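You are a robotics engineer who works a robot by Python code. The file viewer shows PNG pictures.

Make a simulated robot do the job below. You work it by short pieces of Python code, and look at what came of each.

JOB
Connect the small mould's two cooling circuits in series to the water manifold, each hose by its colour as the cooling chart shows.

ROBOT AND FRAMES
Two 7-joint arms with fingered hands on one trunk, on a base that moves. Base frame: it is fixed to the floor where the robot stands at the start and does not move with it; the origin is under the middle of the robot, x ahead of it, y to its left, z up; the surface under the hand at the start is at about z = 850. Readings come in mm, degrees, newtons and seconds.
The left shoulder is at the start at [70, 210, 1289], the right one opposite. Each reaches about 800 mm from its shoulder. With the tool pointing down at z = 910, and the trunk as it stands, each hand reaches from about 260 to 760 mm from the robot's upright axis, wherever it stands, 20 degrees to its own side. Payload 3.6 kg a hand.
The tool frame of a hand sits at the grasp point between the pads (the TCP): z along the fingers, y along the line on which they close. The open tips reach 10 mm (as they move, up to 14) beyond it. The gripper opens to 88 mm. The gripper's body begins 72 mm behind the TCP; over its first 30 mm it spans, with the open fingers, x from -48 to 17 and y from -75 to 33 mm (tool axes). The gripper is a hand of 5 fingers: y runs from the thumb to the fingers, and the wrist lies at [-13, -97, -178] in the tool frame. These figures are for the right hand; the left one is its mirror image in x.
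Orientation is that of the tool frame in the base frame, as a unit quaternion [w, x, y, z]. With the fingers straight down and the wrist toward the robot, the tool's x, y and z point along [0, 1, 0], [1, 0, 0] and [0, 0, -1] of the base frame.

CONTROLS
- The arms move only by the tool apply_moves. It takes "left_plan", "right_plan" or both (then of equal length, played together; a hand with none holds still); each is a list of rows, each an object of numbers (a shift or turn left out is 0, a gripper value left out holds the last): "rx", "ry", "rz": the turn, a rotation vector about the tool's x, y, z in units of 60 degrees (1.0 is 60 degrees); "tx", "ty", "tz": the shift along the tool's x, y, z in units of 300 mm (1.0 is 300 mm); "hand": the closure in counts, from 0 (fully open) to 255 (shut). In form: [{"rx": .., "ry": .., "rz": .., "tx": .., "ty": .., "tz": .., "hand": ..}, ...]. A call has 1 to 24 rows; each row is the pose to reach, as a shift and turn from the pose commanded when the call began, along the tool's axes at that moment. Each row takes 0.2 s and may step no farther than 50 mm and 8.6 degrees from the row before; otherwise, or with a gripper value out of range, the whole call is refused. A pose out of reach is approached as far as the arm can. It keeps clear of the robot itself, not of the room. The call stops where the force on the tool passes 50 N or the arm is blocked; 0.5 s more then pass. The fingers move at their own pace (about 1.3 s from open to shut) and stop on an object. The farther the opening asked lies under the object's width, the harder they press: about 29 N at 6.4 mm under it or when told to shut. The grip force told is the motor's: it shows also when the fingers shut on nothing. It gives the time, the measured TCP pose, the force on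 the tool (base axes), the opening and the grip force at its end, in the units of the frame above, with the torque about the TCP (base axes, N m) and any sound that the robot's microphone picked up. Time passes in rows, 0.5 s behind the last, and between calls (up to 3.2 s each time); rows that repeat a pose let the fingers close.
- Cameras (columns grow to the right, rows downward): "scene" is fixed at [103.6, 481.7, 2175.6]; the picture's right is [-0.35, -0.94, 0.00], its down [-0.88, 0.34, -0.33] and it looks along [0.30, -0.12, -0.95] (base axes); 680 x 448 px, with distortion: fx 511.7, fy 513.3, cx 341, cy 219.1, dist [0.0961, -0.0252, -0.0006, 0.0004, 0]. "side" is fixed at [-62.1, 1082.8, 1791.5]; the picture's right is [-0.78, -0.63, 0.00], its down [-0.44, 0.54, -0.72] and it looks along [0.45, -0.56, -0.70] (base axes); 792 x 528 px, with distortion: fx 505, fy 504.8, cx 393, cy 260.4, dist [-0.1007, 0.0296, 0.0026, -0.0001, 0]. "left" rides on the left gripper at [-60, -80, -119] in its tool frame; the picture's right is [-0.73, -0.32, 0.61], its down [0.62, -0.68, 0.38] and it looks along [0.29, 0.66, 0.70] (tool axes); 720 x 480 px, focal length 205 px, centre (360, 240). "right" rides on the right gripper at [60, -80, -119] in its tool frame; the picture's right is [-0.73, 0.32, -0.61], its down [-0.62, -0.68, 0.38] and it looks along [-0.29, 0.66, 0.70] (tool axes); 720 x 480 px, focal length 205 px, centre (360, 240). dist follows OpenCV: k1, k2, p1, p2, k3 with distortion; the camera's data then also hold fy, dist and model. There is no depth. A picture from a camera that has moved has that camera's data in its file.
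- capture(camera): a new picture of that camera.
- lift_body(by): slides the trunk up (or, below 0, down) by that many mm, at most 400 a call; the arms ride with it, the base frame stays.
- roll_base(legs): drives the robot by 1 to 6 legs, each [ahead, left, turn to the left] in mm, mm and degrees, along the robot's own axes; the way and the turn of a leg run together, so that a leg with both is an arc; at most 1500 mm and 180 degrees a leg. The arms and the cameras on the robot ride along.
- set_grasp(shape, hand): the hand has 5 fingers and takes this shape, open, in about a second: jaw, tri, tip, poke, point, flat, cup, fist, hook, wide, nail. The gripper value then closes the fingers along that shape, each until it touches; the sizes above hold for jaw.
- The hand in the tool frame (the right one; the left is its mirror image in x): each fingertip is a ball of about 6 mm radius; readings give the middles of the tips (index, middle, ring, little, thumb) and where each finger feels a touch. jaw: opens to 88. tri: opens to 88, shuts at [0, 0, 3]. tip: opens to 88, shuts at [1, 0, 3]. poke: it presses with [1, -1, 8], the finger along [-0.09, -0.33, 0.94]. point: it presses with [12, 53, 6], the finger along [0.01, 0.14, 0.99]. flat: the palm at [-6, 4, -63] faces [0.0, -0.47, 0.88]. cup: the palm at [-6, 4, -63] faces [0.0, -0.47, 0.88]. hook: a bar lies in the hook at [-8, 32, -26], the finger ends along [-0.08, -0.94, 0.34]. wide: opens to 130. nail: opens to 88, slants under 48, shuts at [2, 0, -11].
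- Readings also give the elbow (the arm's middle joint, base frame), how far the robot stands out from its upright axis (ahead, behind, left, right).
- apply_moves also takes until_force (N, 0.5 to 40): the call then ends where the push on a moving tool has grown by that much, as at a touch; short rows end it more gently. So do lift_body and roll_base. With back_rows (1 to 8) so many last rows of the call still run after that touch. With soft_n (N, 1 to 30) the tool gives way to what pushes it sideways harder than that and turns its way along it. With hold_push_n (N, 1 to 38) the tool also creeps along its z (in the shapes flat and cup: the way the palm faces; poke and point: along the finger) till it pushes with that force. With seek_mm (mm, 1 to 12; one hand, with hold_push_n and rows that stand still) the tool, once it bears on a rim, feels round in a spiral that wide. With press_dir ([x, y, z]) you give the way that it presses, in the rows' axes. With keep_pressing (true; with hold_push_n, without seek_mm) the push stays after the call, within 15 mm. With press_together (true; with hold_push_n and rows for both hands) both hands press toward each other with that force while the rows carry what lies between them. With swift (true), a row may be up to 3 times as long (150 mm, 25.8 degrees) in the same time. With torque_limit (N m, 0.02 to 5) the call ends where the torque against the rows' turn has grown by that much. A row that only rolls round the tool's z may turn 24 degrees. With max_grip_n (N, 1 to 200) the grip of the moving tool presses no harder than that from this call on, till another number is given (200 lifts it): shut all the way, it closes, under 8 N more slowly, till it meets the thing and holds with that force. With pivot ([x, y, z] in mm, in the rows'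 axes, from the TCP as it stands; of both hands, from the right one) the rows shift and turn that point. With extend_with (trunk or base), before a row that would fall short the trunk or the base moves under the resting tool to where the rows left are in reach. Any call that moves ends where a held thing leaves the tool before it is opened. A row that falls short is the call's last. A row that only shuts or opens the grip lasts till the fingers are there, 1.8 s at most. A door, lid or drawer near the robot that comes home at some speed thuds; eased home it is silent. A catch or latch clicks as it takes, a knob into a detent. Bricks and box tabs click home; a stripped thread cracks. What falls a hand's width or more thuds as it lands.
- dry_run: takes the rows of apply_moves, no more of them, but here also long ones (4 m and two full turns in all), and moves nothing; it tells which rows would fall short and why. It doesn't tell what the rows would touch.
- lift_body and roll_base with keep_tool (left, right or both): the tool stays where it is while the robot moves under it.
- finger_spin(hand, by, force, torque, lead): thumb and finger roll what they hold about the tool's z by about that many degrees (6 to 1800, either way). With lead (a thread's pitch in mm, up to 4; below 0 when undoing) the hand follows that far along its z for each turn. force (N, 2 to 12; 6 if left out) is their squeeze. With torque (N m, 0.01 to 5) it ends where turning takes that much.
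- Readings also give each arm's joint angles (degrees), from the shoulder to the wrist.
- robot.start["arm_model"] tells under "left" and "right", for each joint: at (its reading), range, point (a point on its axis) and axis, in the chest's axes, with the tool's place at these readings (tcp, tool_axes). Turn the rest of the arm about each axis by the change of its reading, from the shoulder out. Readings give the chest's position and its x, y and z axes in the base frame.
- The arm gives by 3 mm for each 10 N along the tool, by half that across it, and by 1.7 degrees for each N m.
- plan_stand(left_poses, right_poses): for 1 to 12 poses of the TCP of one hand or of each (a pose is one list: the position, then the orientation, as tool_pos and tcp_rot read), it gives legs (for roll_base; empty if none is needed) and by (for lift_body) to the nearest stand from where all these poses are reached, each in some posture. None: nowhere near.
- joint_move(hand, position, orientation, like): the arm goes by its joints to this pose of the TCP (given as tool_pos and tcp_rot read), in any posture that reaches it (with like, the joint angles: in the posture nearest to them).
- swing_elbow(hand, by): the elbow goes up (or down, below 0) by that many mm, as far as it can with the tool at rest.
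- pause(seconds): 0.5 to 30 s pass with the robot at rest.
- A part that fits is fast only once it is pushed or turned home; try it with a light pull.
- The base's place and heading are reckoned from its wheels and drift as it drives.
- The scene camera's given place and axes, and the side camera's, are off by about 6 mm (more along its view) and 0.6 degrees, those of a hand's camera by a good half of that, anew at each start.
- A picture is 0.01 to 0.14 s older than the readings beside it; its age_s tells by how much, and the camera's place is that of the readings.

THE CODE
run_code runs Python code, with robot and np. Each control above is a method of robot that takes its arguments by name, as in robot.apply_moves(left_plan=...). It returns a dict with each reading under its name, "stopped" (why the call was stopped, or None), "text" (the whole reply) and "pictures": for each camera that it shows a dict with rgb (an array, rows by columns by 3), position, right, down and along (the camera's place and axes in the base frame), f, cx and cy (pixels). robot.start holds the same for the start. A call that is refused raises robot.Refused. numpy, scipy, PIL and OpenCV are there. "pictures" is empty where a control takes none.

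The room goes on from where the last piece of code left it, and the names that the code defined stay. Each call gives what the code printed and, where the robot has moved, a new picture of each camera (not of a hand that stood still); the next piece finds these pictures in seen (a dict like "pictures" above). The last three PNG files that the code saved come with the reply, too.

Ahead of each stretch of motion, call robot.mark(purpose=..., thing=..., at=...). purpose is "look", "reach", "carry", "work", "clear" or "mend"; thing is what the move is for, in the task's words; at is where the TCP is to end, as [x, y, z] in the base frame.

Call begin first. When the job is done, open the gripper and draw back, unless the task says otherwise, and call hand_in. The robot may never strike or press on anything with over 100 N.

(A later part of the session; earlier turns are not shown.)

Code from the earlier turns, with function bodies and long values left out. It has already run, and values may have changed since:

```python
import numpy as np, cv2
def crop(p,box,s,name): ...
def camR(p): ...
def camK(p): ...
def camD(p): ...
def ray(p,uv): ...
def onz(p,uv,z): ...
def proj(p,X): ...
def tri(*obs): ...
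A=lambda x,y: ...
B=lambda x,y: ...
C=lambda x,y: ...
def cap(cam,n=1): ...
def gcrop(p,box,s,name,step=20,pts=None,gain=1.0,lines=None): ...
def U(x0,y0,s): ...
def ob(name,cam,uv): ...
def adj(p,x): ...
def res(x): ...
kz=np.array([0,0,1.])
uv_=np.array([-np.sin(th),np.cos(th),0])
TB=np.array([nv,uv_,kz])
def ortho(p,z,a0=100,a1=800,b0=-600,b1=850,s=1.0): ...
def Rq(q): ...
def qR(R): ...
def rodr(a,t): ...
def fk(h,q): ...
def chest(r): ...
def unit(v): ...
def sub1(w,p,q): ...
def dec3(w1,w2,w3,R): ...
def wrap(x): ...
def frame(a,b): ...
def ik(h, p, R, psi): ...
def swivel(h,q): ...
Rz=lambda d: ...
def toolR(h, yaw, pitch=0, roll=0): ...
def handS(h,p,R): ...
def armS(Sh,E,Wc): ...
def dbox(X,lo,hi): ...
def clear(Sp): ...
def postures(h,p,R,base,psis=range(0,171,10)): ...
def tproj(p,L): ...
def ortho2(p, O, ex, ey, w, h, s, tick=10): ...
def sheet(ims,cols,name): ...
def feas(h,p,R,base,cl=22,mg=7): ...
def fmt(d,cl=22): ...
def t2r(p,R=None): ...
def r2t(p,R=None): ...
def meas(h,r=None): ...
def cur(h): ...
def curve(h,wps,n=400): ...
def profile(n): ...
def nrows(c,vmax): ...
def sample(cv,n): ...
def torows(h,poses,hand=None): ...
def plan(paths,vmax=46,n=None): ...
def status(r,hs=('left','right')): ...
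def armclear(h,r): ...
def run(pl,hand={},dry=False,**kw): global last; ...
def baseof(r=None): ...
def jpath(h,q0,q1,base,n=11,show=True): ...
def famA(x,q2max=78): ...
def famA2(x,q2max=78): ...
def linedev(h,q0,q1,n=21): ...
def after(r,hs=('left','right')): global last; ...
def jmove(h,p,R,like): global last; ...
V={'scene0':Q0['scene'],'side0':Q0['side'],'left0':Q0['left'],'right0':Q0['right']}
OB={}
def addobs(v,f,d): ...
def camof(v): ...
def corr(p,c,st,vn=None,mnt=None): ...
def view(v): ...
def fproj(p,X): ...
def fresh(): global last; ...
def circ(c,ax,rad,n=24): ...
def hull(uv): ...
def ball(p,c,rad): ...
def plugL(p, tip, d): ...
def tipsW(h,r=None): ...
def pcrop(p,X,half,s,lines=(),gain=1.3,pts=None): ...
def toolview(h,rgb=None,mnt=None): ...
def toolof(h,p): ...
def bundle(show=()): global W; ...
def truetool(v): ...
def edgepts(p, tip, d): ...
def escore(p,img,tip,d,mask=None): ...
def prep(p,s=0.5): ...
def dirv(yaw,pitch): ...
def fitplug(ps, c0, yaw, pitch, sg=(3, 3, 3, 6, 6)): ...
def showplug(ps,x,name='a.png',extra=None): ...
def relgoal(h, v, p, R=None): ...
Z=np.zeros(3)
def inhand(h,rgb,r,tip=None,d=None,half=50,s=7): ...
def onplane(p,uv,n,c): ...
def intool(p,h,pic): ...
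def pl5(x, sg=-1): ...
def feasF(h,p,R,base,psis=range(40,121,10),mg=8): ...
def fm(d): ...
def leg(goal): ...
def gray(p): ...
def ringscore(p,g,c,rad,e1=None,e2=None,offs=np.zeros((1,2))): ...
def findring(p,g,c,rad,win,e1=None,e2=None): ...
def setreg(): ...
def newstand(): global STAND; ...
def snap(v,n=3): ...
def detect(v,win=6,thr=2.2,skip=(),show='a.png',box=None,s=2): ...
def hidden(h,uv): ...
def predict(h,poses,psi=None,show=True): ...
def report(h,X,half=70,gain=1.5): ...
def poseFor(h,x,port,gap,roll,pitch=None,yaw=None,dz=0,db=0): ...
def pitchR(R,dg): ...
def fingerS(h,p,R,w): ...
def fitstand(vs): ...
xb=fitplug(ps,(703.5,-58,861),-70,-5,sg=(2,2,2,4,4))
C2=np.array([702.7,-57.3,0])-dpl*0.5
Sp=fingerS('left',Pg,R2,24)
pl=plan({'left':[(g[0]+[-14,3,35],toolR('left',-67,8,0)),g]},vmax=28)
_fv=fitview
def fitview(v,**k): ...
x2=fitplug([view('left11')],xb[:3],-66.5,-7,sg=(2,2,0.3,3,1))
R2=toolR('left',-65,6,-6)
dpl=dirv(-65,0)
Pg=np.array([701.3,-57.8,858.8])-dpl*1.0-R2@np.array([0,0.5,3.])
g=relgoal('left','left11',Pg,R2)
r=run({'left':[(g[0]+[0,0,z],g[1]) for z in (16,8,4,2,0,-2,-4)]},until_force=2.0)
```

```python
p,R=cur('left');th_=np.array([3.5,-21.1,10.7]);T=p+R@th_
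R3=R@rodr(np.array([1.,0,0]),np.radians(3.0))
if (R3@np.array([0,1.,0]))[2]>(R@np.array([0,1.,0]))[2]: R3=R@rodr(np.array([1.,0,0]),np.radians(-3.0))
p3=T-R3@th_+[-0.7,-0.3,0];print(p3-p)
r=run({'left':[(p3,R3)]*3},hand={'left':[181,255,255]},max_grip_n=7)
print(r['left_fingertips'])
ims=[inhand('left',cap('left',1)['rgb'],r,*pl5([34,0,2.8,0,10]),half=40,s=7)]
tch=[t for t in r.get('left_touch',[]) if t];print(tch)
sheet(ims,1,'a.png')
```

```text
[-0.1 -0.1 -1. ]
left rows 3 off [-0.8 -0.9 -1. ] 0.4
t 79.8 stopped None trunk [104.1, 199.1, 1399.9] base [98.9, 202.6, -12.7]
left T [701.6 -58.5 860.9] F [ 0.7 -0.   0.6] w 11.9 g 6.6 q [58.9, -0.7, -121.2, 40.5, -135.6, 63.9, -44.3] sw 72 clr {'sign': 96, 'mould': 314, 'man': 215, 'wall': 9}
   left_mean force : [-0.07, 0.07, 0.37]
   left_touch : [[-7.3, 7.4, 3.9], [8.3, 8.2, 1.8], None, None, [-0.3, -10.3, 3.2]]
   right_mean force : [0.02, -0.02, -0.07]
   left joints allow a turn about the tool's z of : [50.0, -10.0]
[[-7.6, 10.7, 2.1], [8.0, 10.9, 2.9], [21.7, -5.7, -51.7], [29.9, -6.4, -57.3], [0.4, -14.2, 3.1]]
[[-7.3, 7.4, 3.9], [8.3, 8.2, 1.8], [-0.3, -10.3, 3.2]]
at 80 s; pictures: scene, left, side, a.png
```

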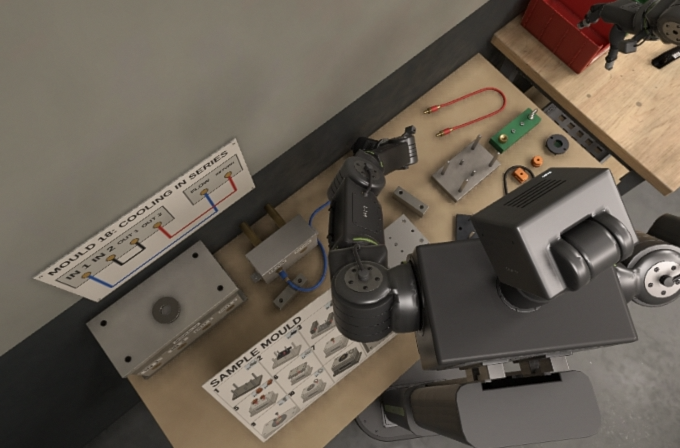

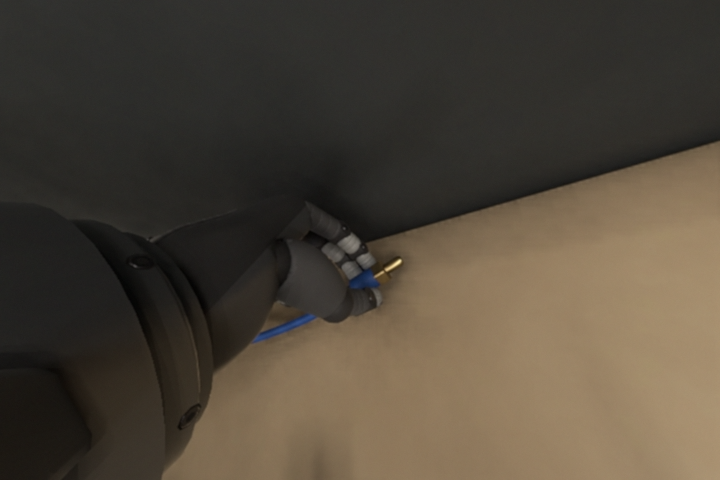

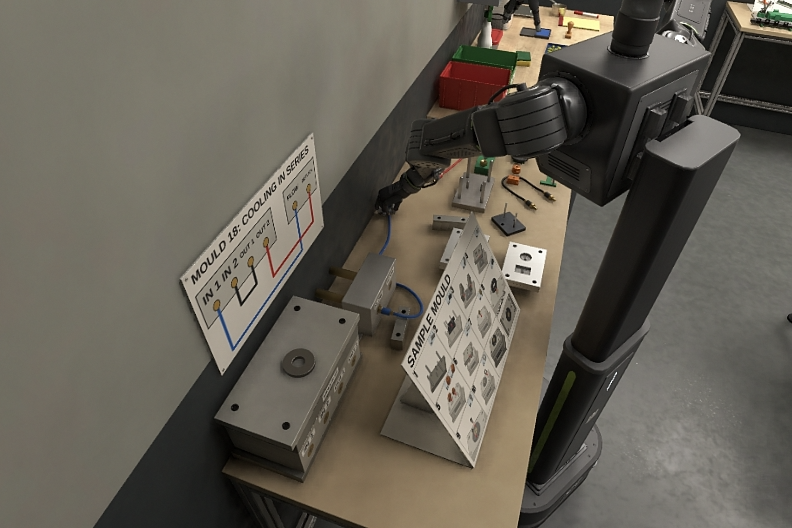

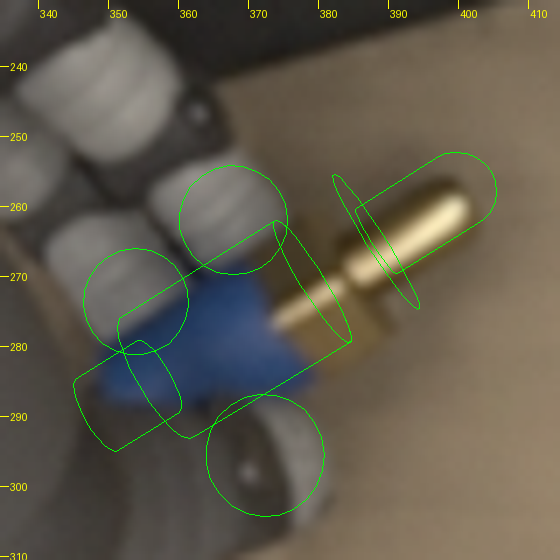

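```python
def ride(p,R,b0,b1):
    Rr=Rz(b1[2]-b0[2]);return Rr@(np.array(p,float)-[b0[0],b0[1],0])+[b1[0],b1[1],0],Rr@R
b=baseof();b1=(135,560,-15,1401)
p,R=cur('left')
wp=[(p+[-3,3,15],R),((675,-25,960),toolR('left',-60,7,8)),((620,40,1080),toolR('left',-45,5,28)),((580,70,1160),toolR('left',-35,5,40))]
pl=plan({'left':wp},vmax=32)
predict('left',pl['left'],psi=64);run(pl,dry=True)
print(ride(*wp[-1],b,b1)[0])
for t in np.linspace(0,1,6):
    bb=np.array(b[:3])*(1-t)+np.array(b1[:3])*t;q=ride(*wp[-1],b,bb)[0];print(q,np.linalg.norm(q-[549,337,900]).round())
print(fm(feasF('left',(545,698,903),toolR('left',0,10,28),b1)),fm(feasF('left',(545,690,980),toolR('left',0,5,30),b1)))
```

```text
0 [700.1 -55.3 873.9] 64 [  63.6    0.2 -128.3   46.9 -130.2   64.4  -40. ] 17 arm 118 {'sign': 260, 'mould': 439, 'man': 213, 'wall': 10}
1 [694.4 -48.9 897.3] 64 [  68.8    5.  -127.5   58.5 -128.7   67.   -36.7] 14 arm 99 {'sign': 249, 'mould': 431, 'man': 205, 'wall': 15}
2 [686.4 -39.  925.7] 64 [  74.3   10.5 -126.7   70.1 -125.9   68.6  -33.7] 12 arm 75 {'sign': 237, 'mould': 420, 'man': 194, 'wall': 21}
3 [677.3 -27.8 953.3] 64 [  79.2   15.4 -126.2   79.8 -122.9   69.2  -31.3] 12 arm 58 {'sign': 228, 'mould': 407, 'man': 183, 'wall': 28}
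4 [667.3 -15.5 980.1] 64 [  83.8   20.1 -125.8   88.1 -119.1   69.2  -28.9] 12 arm 46 {'sign': 222, 'mould': 393, 'man': 173, 'wall': 35}
5 [ 656.2   -1.3 1005.6] 64 [  88.1   24.8 -125.8   95.6 -115.3   68.6  -26.6] 12 arm 38 {'sign': 218, 'mould': 379, 'man': 166, 'wall': 44}
6 [ 644.4   13.4 1030.4] 64 [  92.4   29.4 -126.1  102.4 -111.4   67.7  -24.6] 13 arm 32 {'sign': 215, 'mould': 366, 'man': 164, 'wall': 54}
7 [ 632.1   27.7 1055.2] 64 [  96.8   33.9 -126.6  108.6 -107.2   66.4  -23. ] 15 arm 31 {'sign': 207, 'mould': 356, 'man': 166, 'wall': 65}
8 [ 619.6   40.3 1080.8] 64 [ 101.5   38.2 -127.5  114.  -102.5   64.9  -22. ] 16 arm 32 {'sign': 196, 'mould': 348, 'man': 174, 'wall': 77}
9 [ 606.8   51.2 1107. ] 64 [ 106.8   42.4 -129.   119.8  -99.1   63.   -19.5] 18 arm 36 {'sign': 181, 'mould': 344, 'man': 187, 'wall': 81}
10 [ 593.6   61.1 1133.4] 64 [ 112.7   46.3 -131.   125.1  -95.3   61.   -17.4] 16 arm 44 {'sign': 165, 'mould': 343, 'man': 203, 'wall': 86}
11 [ 584.6   67.2 1151.1] 64 [ 117.1   48.7 -132.6  128.3  -92.4   59.6  -16.3] 14 arm 51 {'sign': 156, 'mould': 344, 'man': 215, 'wall': 90}
12 [ 580.   70. 1160.] 64 [ 119.4   49.8 -133.5  129.8  -90.9   58.9  -15.7] 13 arm 54 {'sign': 152, 'mould': 345, 'man': 222, 'wall': 92}
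every row is in reach
left fingertips at the last pose, as now bent (base frame): [[533.0, 265.0, 1152.0], [518.0, 268.0, 1151.0], [507.0, 294.0, 1203.0], [498.0, 299.0, 1206.0], [521.0, 248.0, 1168.0]]
[ 560.5  604.  1160. ]
[ 580.   70. 1160.] 374.0
[ 579.2  176.6 1160. ] 307.0
[ 576.8  283.3 1160. ] 267.0
[ 572.9  390.2 1160. ] 266.0
[ 567.5  497.2 1160. ] 306.0
[ 560.5  604.  1160. ] 373.0
60:93 70:94 80:94 60:128 70:127 80:125
at 80 s; pictures: scene, side
```

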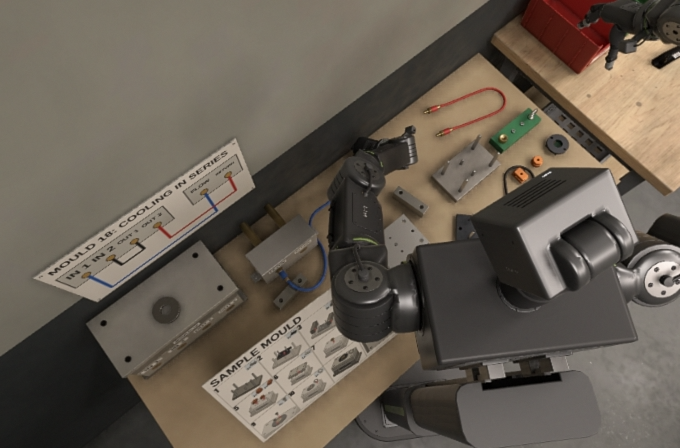

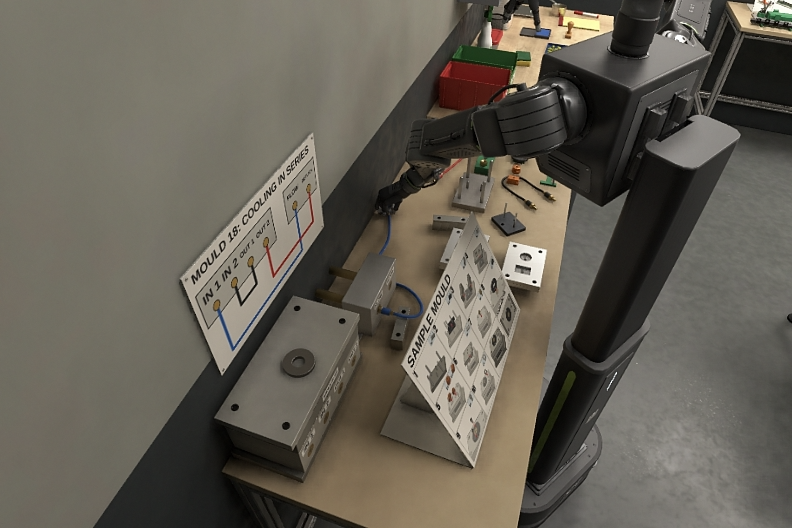

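```python
wp=[(p+[-3,3,15],R),((675,-25,960),toolR('left',-60,13,8)),((630,40,1080),toolR('left',-45,25,28)),((610,70,1160),toolR('left',-32,32,40))]
pl=plan({'left':wp},vmax=30)
pl['left']=[(p+[0,0,3],R)]+pl['left']
predict('left',pl['left'],psi=64);rr=run(pl,dry=True)
robot.mark(purpose='carry',thing='blue hose, second plug to IN 1',at=[float(v) for v in t2r((545,698,903))])
if 'every row' in rr['text']:
    r=run(pl);report('left',(580,200,1000),half=80)
```

```text
0 [702.4 -57.6 864.9] 64 [  61.5   -1.8 -128.5   41.3 -129.5   62.3  -41.9] 19 arm 106 {'sign': 265, 'mould': 441, 'man': 216, 'wall': 8}
1 [700.3 -55.5 872.8] 64 [  63.4   -0.  -128.4   46.3 -130.1   64.2  -40.1] 17 arm 117 {'sign': 261, 'mould': 439, 'man': 213, 'wall': 10}
2 [695.1 -49.8 894.3] 64 [  68.2    5.  -127.7   58.3 -130.3   66.5  -35.2] 15 arm 100 {'sign': 247, 'mould': 432, 'man': 205, 'wall': 15}
3 [687.7 -41.  920.3] 64 [  73.4   10.6 -127.2   70.5 -129.8   67.7  -29.8] 13 arm 76 {'sign': 230, 'mould': 420, 'man': 193, 'wall': 22}
4 [679.7 -31.  945.8] 64 [  77.9   15.7 -127.    80.8 -129.3   68.   -25.1] 13 arm 59 {'sign': 215, 'mould': 407, 'man': 183, 'wall': 28}
5 [671.8 -20.7 969.5] 64 [  81.8   20.3 -127.    89.4 -128.8   67.9  -20.3] 13 arm 47 {'sign': 203, 'mould': 394, 'man': 174, 'wall': 35}
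6 [664.  -10.  990.6] 64 [  85.1   24.3 -127.3   96.8 -128.5   67.8  -14.9] 13 arm 40 {'sign': 192, 'mould': 382, 'man': 166, 'wall': 43}
7 [ 655.9    1.6 1010.8] 64 [  88.4   28.2 -127.8  103.6 -128.5   67.4   -9.7] 14 arm 34 {'sign': 183, 'mould': 370, 'man': 160, 'wall': 52}
8 [ 647.9   13.3 1030.4] 64 [  91.5   32.1 -128.5  109.9 -128.6   66.8   -4.8] 14 arm 31 {'sign': 176, 'mould': 359, 'man': 157, 'wall': 60}
9 [ 640.4   24.5 1049.6] 64 [  94.8   35.8 -129.3  115.7 -128.7   65.9   -0.1] 15 arm 30 {'sign': 172, 'mould': 349, 'man': 157, 'wall': 68}
10 [ 633.6   34.6 1068.5] 64 [  98.1   39.4 -130.4  120.8 -128.7   64.8    4.2] 16 arm 31 {'sign': 171, 'mould': 342, 'man': 160, 'wall': 76}
11 [ 627.8   43.2 1087.4] 64 [ 101.6   42.5 -131.5  125.4 -128.6   64.     8.7] 15 arm 33 {'sign': 168, 'mould': 338, 'man': 167, 'wall': 84}
12 [ 622.6   50.9 1106. ] 64 [ 105.1   44.9 -132.7  129.6 -128.4   64.    13.8] 14 arm 37 {'sign': 164, 'mould': 336, 'man': 176, 'wall': 92}
13 [ 617.9   58.  1124.3] 64 [ 108.8   47.1 -133.9  133.4 -128.    63.9   18.8] 11 arm 41 {'sign': 161, 'mould': 335, 'man': 186, 'wall': 99}
14 [ 613.6   64.4 1142.3] 64 [ 112.7   49.1 -135.2  136.9 -127.5   63.7   23.6] 7 arm 46 {'sign': 158, 'mould': 337, 'man': 197, 'wall': 106}
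15 [ 611.1   68.2 1154.1] 64 [ 115.4   50.3 -136.1  139.  -126.9   63.6   26.8] 5 arm 50 {'sign': 157, 'mould': 339, 'man': 205, 'wall': 109}
16 [ 610.   70. 1160.] 64 [ 116.8   50.8 -136.5  140.  -126.6   63.5   28.3] 4 arm 52 {'sign': 156, 'mould': 340, 'man': 210, 'wall': 111}
every row is in reach
left fingertips at the last pose, as now bent (base frame): [[561.0, 278.0, 1154.0], [548.0, 276.0, 1148.0], [511.0, 296.0, 1190.0], [501.0, 298.0, 1189.0], [551.0, 258.0, 1168.0]]
left rows 17 off [ 0.6  2.7 -0.9] 0.48
t 83.7 stopped None trunk [102.8, 201.6, 1404.9] base [98.9, 202.6, -12.7]
left T [ 610.6   72.7 1159.1] F [-0.7  0.2 -0.4] w 12.7 g 6.7 q [98.8, 58.3, -116.9, 140.1, -128.2, 73.8, 20.0] sw 78 clr {'sign': 156, 'mould': 337, 'man': 208, 'wall': 48}
   left_touch : [[-6.7, 8.3, 1.6], [8.7, 7.5, 1.8], None, None, [0.0, -9.6, 3.7]]
   left joints allow a turn about the tool's z of : [20.0, -280.0]
at 84 s; pictures: scene, left, side, a.png
```

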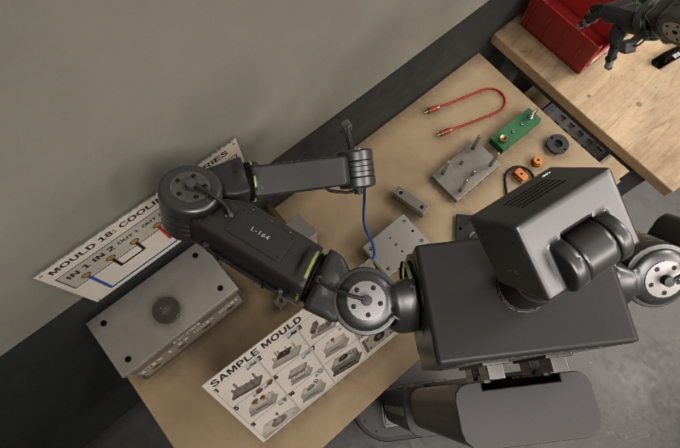

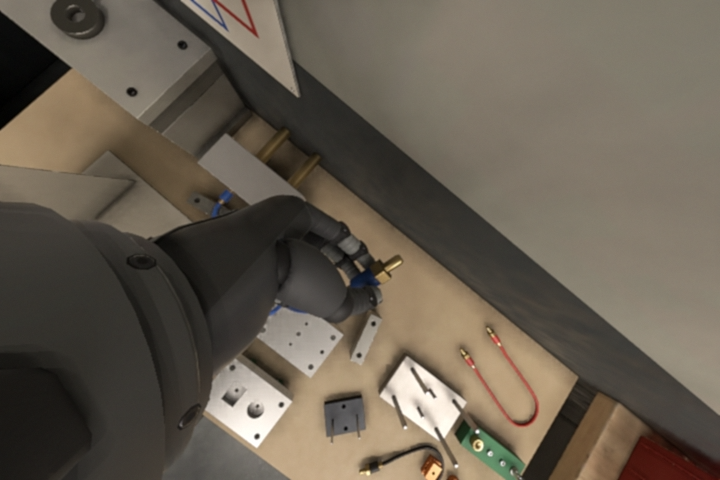

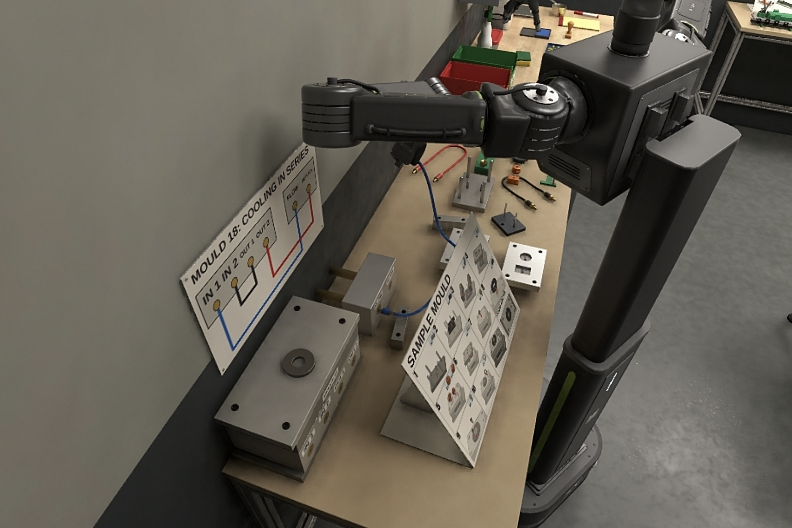

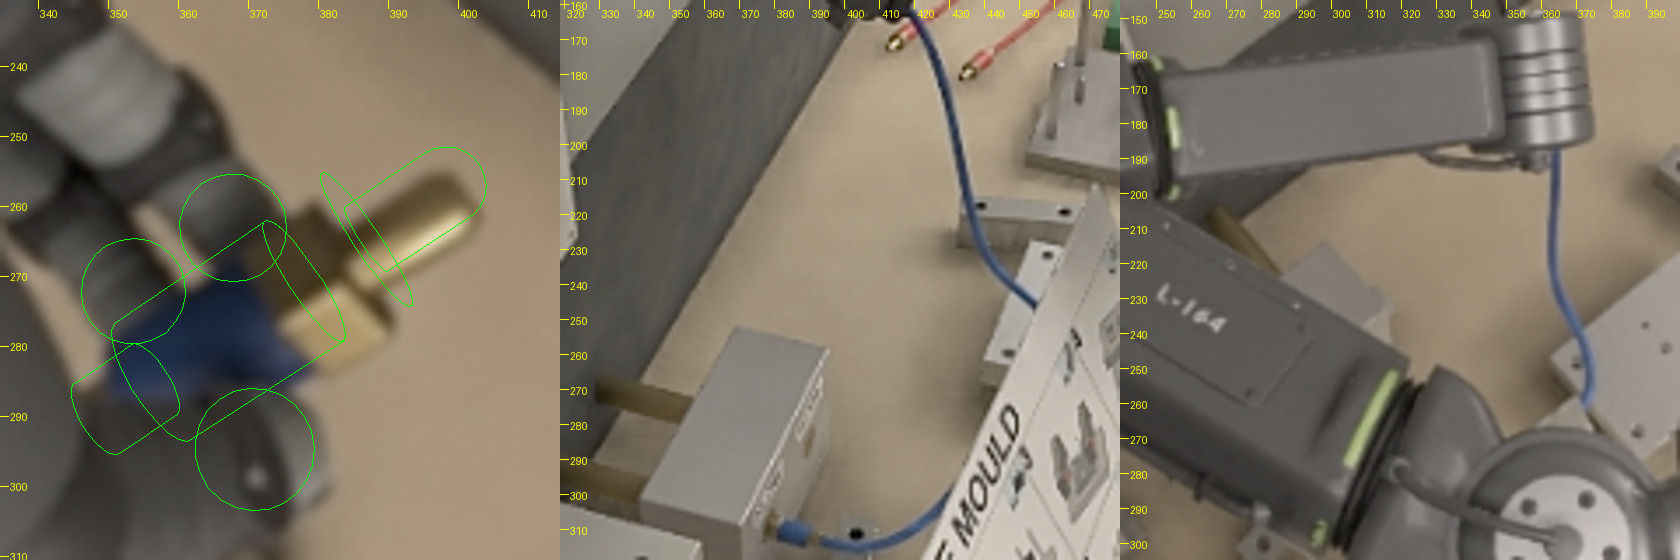

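```python
psc=corr(cap('scene',2),'scene',Z);psd=corr(cap('side',2),'side',Z)
def bluemask(p):
    c=p['rgb'].astype(int);return (c[...,2]-c[...,0]>22)&(c[...,2]>c[...,1]+8)
def hose3d(p1,p2,maskf,lo,hi,step=6):
    G=np.stack(np.meshgrid(*[np.arange(lo[i],hi[i],step) for i in range(3)],indexing='ij'),-1).reshape(-1,3).astype(float)
    ok=np.ones(len(G),bool)
    for p in (p1,p2):
        m=maskf(p);uv=np.round(fproj(p,G@TB)).astype(int);ins=(uv[:,0]>=0)&(uv[:,0]<m.shape[1])&(uv[:,1]>=0)&(uv[:,1]<m.shape[0])
        ok&=ins;ok[ins]&=m[uv[ins,1],uv[ins,0]]
    return G[ok]
Hh=hose3d(psc,psd,bluemask,(350,50,850),(650,400,1200),4)
for z in range(880,1180,20):
    q=Hh[(Hh[:,2]>=z)&(Hh[:,2]<z+20)]
    if len(q): print(z,q.mean(0),len(q))
print('rib foot right',TB@onz(view('left6'),(386.5,360),854),TB@onz(view('left6'),(291,410),854),'left',TB@onz(view('side0'),(400,400),854))
snap('left12');detect('left12',show='a.png');fitview('left12')
```

```text
940 [471.8 121.6 955.8] 9
960 [487.  121.  969.2] 16
980 [503.1 120.9 988.9] 11
1000 [ 510.8  120.4 1010. ] 5
1020 [ 517.  119. 1026.] 4
1040 [ 522.  118. 1046.] 1
1100 [ 550.   94. 1110.] 1
rib foot right [459.1 267.2 854. ] [281.7 275.4 854. ] left [470.4 518.6 854. ]
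ha [-0.2  0.6] 7.0; hb [-0.1  0.6] 7.9; hc [-0.   0.5] 8.1; hd [-0.1  0.4] 6.5; he [-0.2  0.5] 6.5; hf [-0.2  0.6] 6.4; b21 [-0.1  0.6] 7.9; b22 [-0.2  0.4] 8.2; bar1 [-0.2  0.6] 4.8; c1 [-0.8  0.8] 9.6; c2 [-0.1  0.7] 10.2; c3 [-1.6  2. ] 7.3; k1 [-0.1  0.3] 6.2; k2 [-0.1  0.9] 6.6; hole_br [0.1 1.3] 6.5; hole_fr [0.1 1. ] 7.3; 
left12 shift [0.2 0.1 0.4] res 1.26 tool [ 610.9   71.6 1160.9]
at 84 s; pictures: a.png
```

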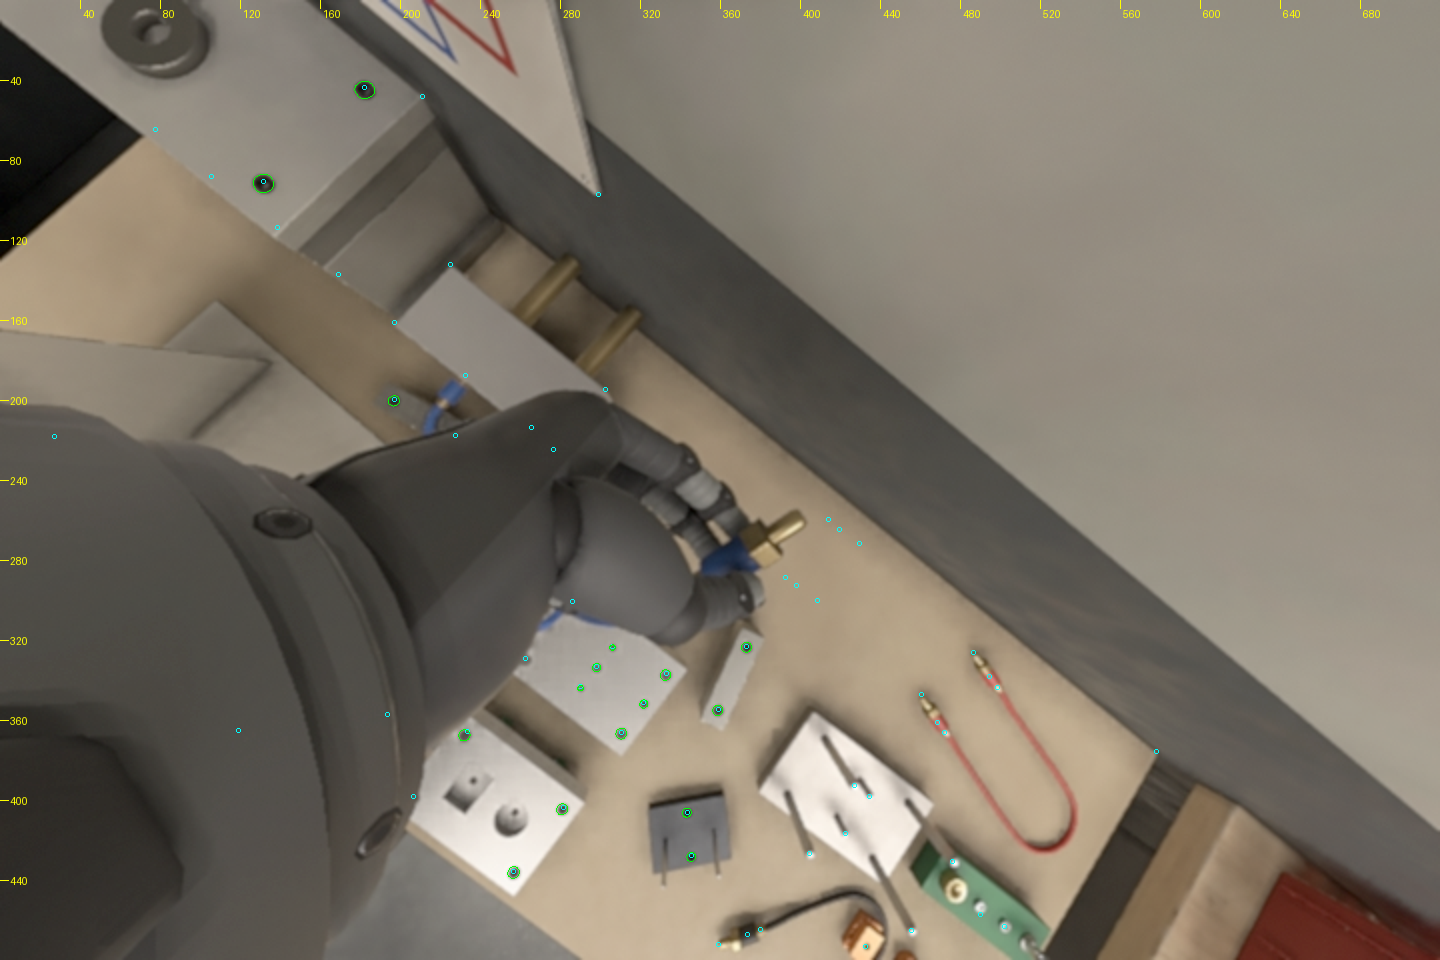

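```python
b=baseof();bm=(150,380,-23);print(ride(*cur('left'),b,bm)[0],ride(*cur('left'),b,(135,560,-15))[0])
r=after(robot.roll_base(legs=[leg(bm)],until_force=3.0));print(baseof())
report('left',(520,350,1000),half=70)
```

```text
[ 607.9  366.5 1160. ] [ 590.3  610.4 1160. ]
t 89.8 stopped None trunk [19.3, 413.6, 1403.7] base [13.2, 414.5, -3.8]
left T [ 611.1  369.6 1159.9] F [ 0.1 -0.3  0.1] w 11.5 g 7.2 q [98.8, 58.0, -116.7, 140.0, -128.0, 74.2, 20.5] sw 78 clr {'sign': 130, 'mould': 137, 'man': 191, 'wall': 100}
right T [ 507.8  -97.6 1332.5] F [0.3 0.4 0.2] w 87.6 g 0.1 q [123.2, 71.5, -109.1, 110.6, 87.2, -65.0, 28.5] sw 89 clr {'sign': 356, 'mould': 627, 'man': 489, 'wall': 199}
   left_touch : [[-6.9, 7.3, 1.7], [7.7, 8.1, 1.6], None, None, [-0.5, -8.2, 3.9]]
(np.float64(153.13916577434784), np.float64(384.46177739391356), np.float64(-23.367966010548493), np.float64(1403.7))
at 90 s; pictures: scene, right, left, side, a.png
```

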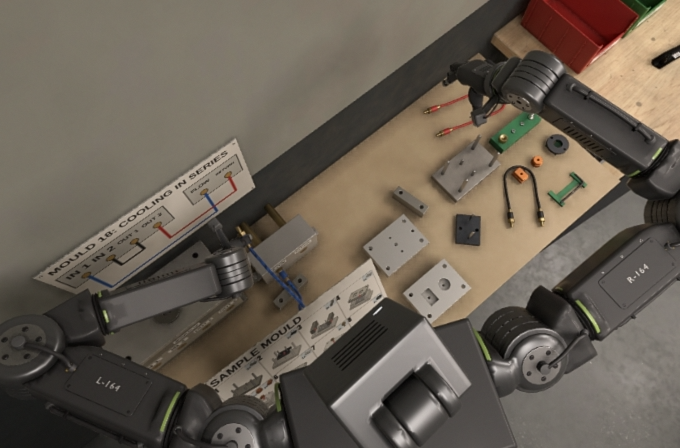

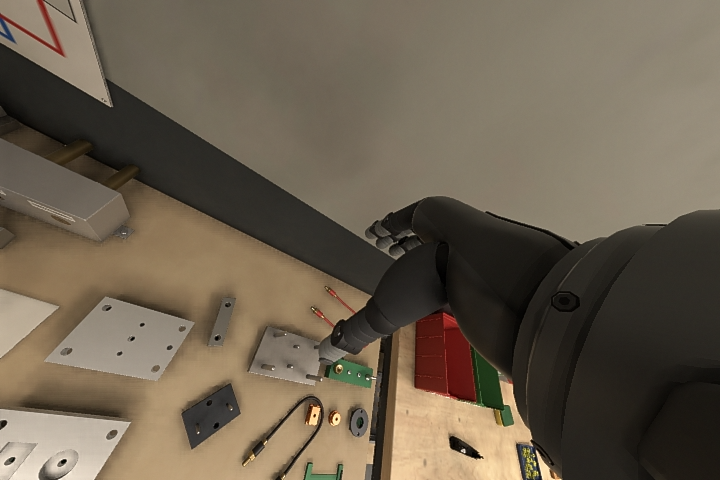

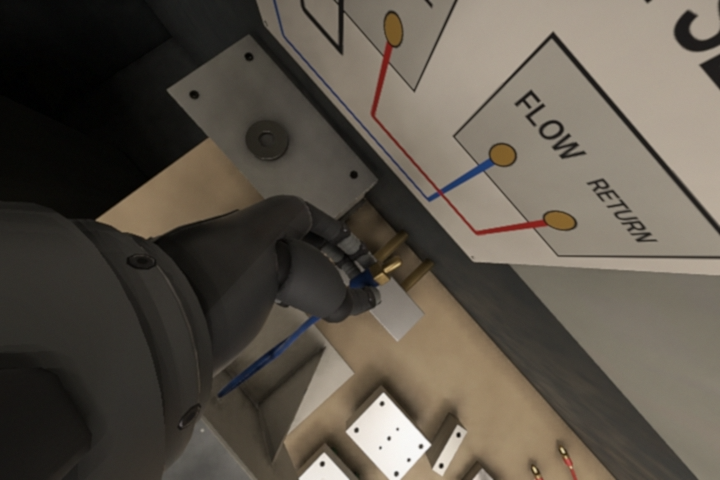

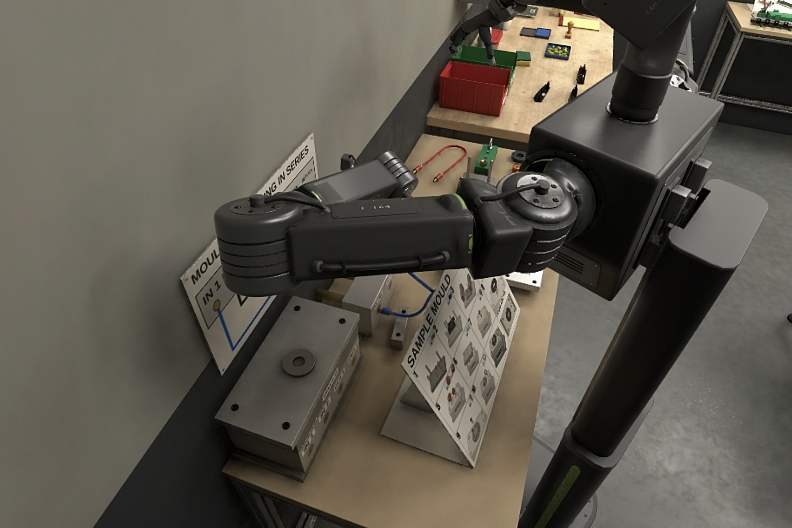

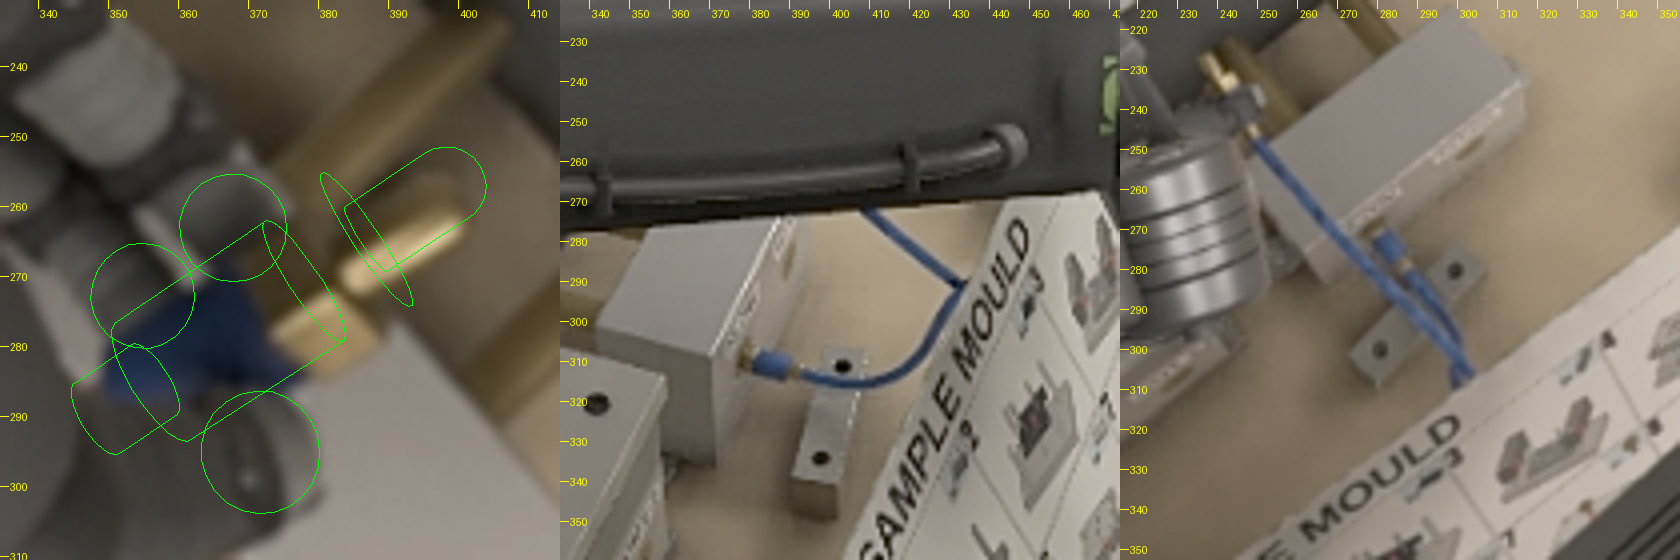

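```python
newstand();snap('right7',4);detect('right7',show=None);snap('left13');detect('left13',show=None);fitstand(['right7','left13'])
ortho2(view('right7'),TB.T@np.array([585.2,297,905]),-uv_,kz,95,50,6).save('b.png')
r=after(robot.roll_base(legs=[leg((135,560,-15))],until_force=3.0));print(baseof())
newstand();snap('right8',4);detect('right8',show=None);snap('left14');detect('left14',show=None);fitstand(['right8','left14'])
ortho2(view('right8'),TB.T@np.array([585.2,480,925]),-uv_,kz,280,80,3).save('c.png')
report('left',(520,450,1000),half=70)
```

```text
ha [-1.5  1. ] 6.9; hb [-1.5  0.8] 8.6; hc [-1.4  0.6] 6.6; hd [-1.6  0.7] 9.2; he [-1.   0.8] 7.5; hf [-1.8  1. ] 8.8; hg [-2.3  2. ] 6.7; hh [-1.8  0.7] 7.1; b21 [-1.   0.7] 6.9; b22 [-1.3  0.8] 7.7; c1 [-3.   1.7] 8.5; k1 [-1.3  1. ] 5.7; k2 [-1.2  1.2] 6.3; 
ha [-0.6  0.4] 9.7; hb [-0.6  0.7] 9.4; hd [-0.9  0.3] 8.5; he [-0.8  0.3] 9.9; hf [-0.7  0.3] 8.8; hg [-1.2 -0. ] 9.7; hh [-0.7  0.6] 9.8; b21 [-0.7  0.4] 9.8; b22 [-0.8  0.2] 10.4; c3 [-1.8  2.3] 10.1; hole_bl [-1.2  1.1] 5.8; hole_fl [-1.2  1.1] 6.3; hole_br [-1.4  0.4] 5.7; 
stand 3 [0.53, 0.74, -0.11] cost 14.4 [('right7', array([ 509. ,  -97. , 1331.8])), ('left13', array([ 613.7,  370.1, 1161.1]))]
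t 94.6 stopped stopped in leg 1: the robot was blocked (the scanner: something stands in the base's way); the commanded pose is now the measured one trunk [-11.9, 485.6, 1403.8] base [-14.3, 487.5, 0.2]
left T [ 608.7  476.4 1159.1] F [ 0.4 -0.1 -0.2] w 11.7 g 7.0 q [98.8, 58.0, -116.7, 140.0, -128.0, 74.2, 20.5] sw 78 clr {'sign': 120, 'mould': 134, 'man': 222, 'wall': 117}
right T [ 534.1    3.6 1332.6] F [-0.3  0.   0.5] w 87.6 g 0.0 q [123.2, 71.5, -109.1, 110.6, 87.2, -65.0, 28.5] sw 89 clr {'sign': 294, 'mould': 541, 'man': 430, 'wall': 173}
   left_touch : [[-8.3, 6.5, 2.4], [7.9, 8.0, 1.4], None, None, [-0.3, -9.5, 4.4]]
   stops so far : 1
   stopped in leg 1 : the robot was blocked (the scanner: something stands in the base's way); the commanded pose is now the measured one
(np.float64(149.53403313380264), np.float64(461.44826824642485), np.float64(-19.70066943455008), np.float64(1403.8))
ha [-1.   0.8] 7.2; hb [-1.   0.9] 9.1; hc [-0.8  1. ] 7.2; hd [-1.1  0.8] 8.8; he [-1.2  0.8] 10.4; hf [-1.  1.] 9.6; hg [-1.6  2. ] 8.0; hh [-0.9  1.1] 9.0; b21 [-0.9  0.6] 7.6; b22 [-0.8  0.8] 7.5; bar2 [-1.6  0.9] 5.7; c1 [-1.7  1.6] 9.0; c3 [-3.8  4.1] 9.9; k1 [-0.8  0.8] 6.6; k2 [-0.5  0.9] 7.0; hole_br [-3.   0.2] 6.6; 
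hd [0.8 2.1] 8.4; hg [0.1 1.6] 10.2; hh [0.6 2. ] 10.0; bar1 [-0.  2.] 5.1; bar2 [0.2 1.8] 7.6; hole_bl [-0.3  3.2] 5.8; hole_fl [-0.1  3.1] 5.9; hole_br [-0.3  2.4] 6.0; 
stand 4 [1.07, 3.31, -0.21] cost 21.2 [('right8', array([ 534.9,    5.6, 1331.6])), ('left14', array([ 609.7,  478.2, 1160.9]))]
at 95 s; pictures: scene, right, left, side, b.png, c.png, a.png
```

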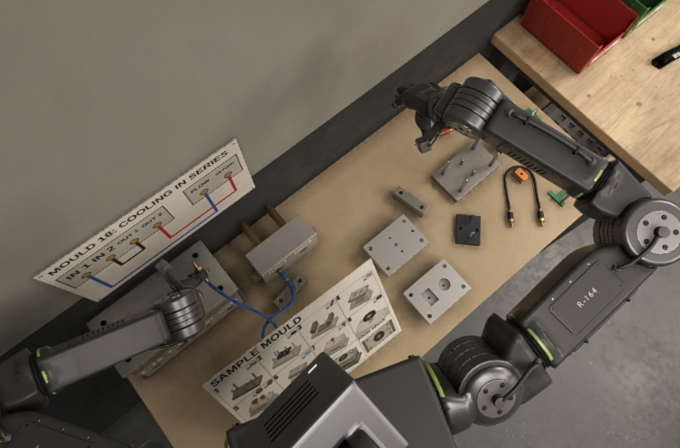

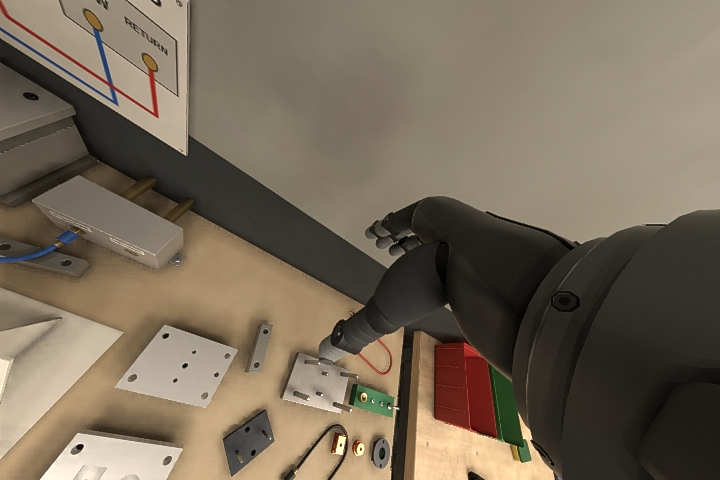

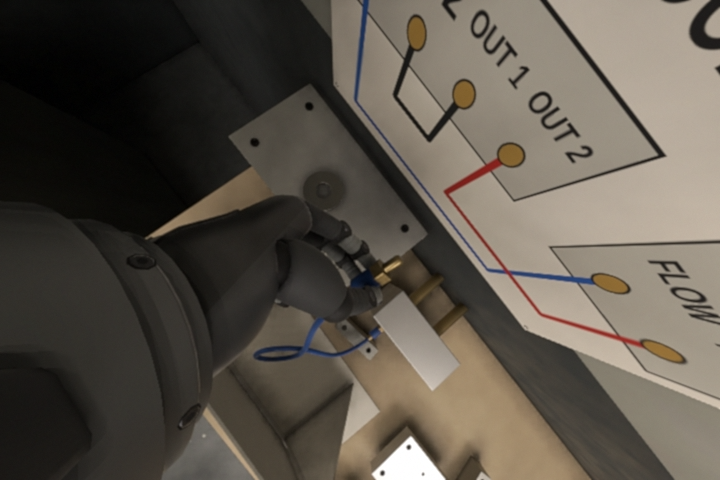

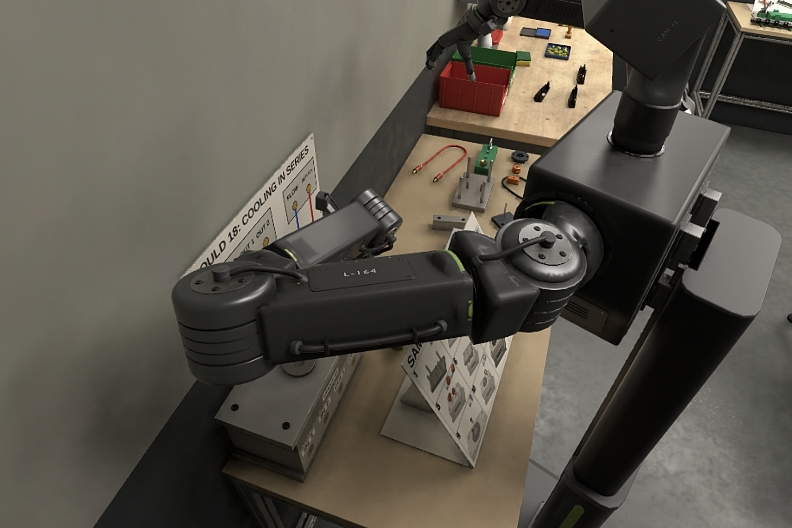

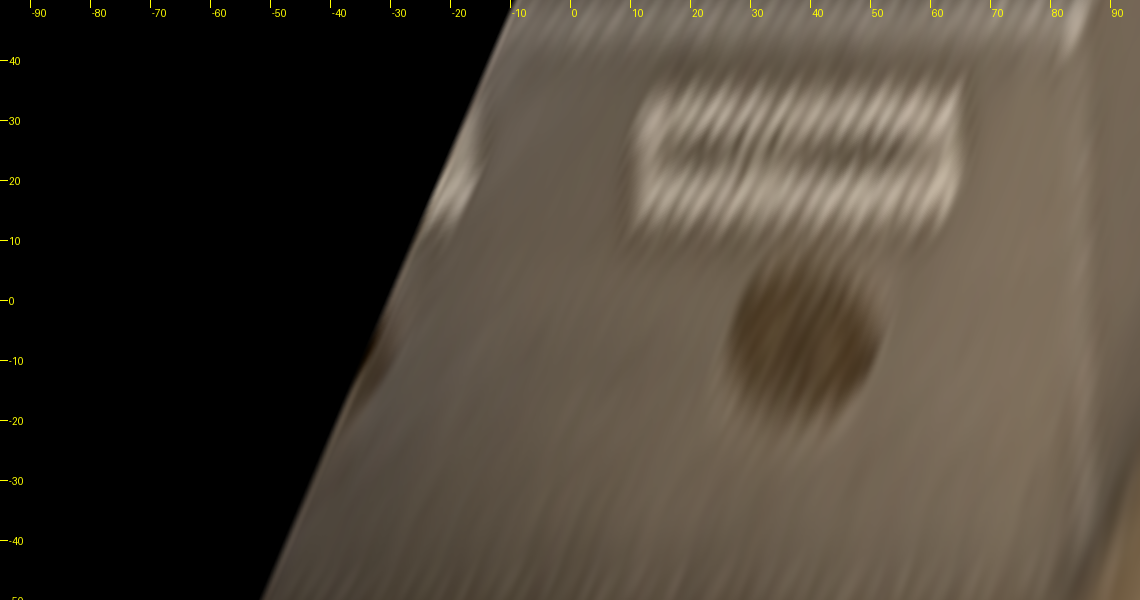

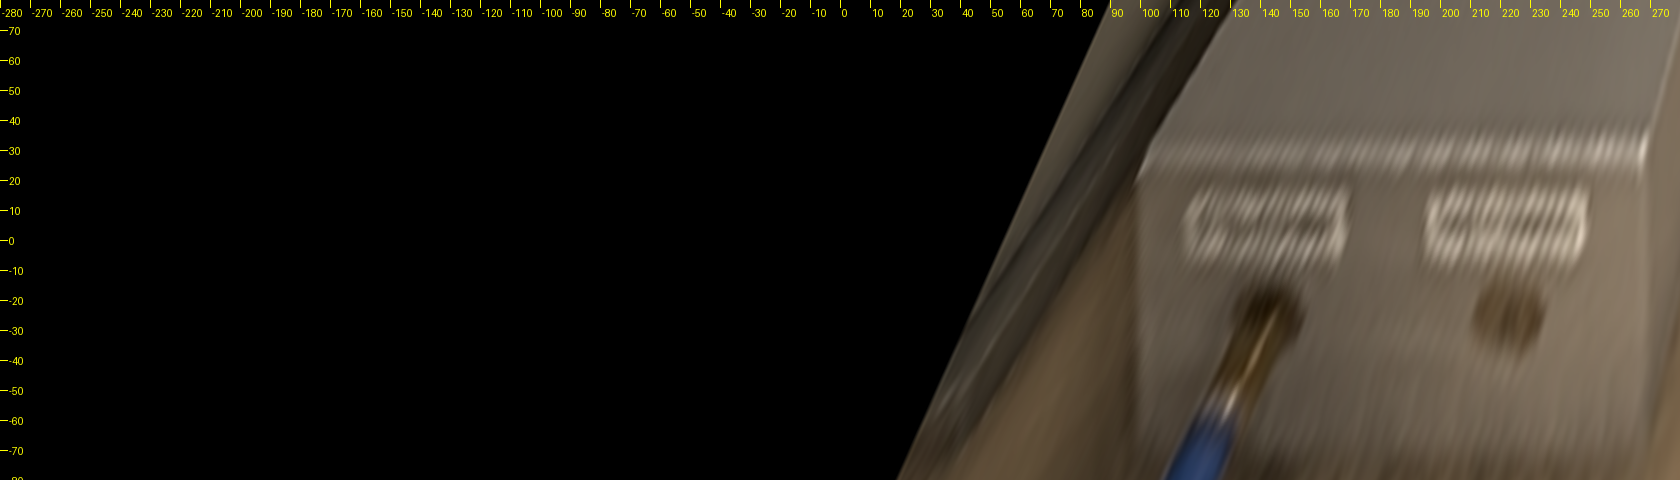

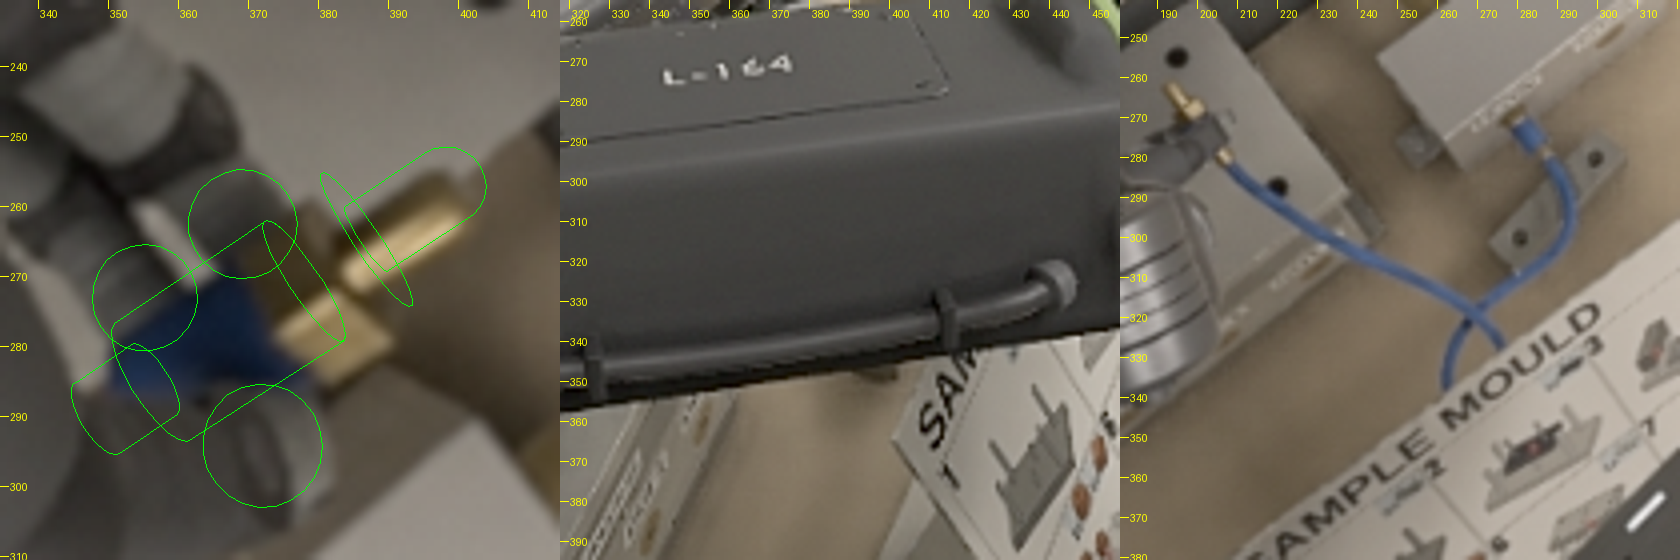

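```python
import inspect
from PIL import Image
ps={c:cap(c,3) for c in ('scene','side','left')}
Image.fromarray(ps['scene']['rgb']).resize((1360,896),Image.LANCZOS).save('a.png')
Image.fromarray(ps['side']['rgb']).resize((1584,1056),Image.LANCZOS).save('b.png')
Image.fromarray(ps['left']['rgb']).resize((1440,960),Image.LANCZOS).save('c.png')
print(list(V.keys()))
```

```text
['scene0', 'side0', 'left0', 'right0', 'left1', 'right1', 'left2', 'left3', 'left4', 'right4', 'left5', 'left6', 'left7', 'left8', 'right5', 'left9', 'left10', 'right6', 'left11', 'left12', 'right7', 'left13', 'right8', 'left14']
at 95 s; pictures: a.png, b.png, c.png
```

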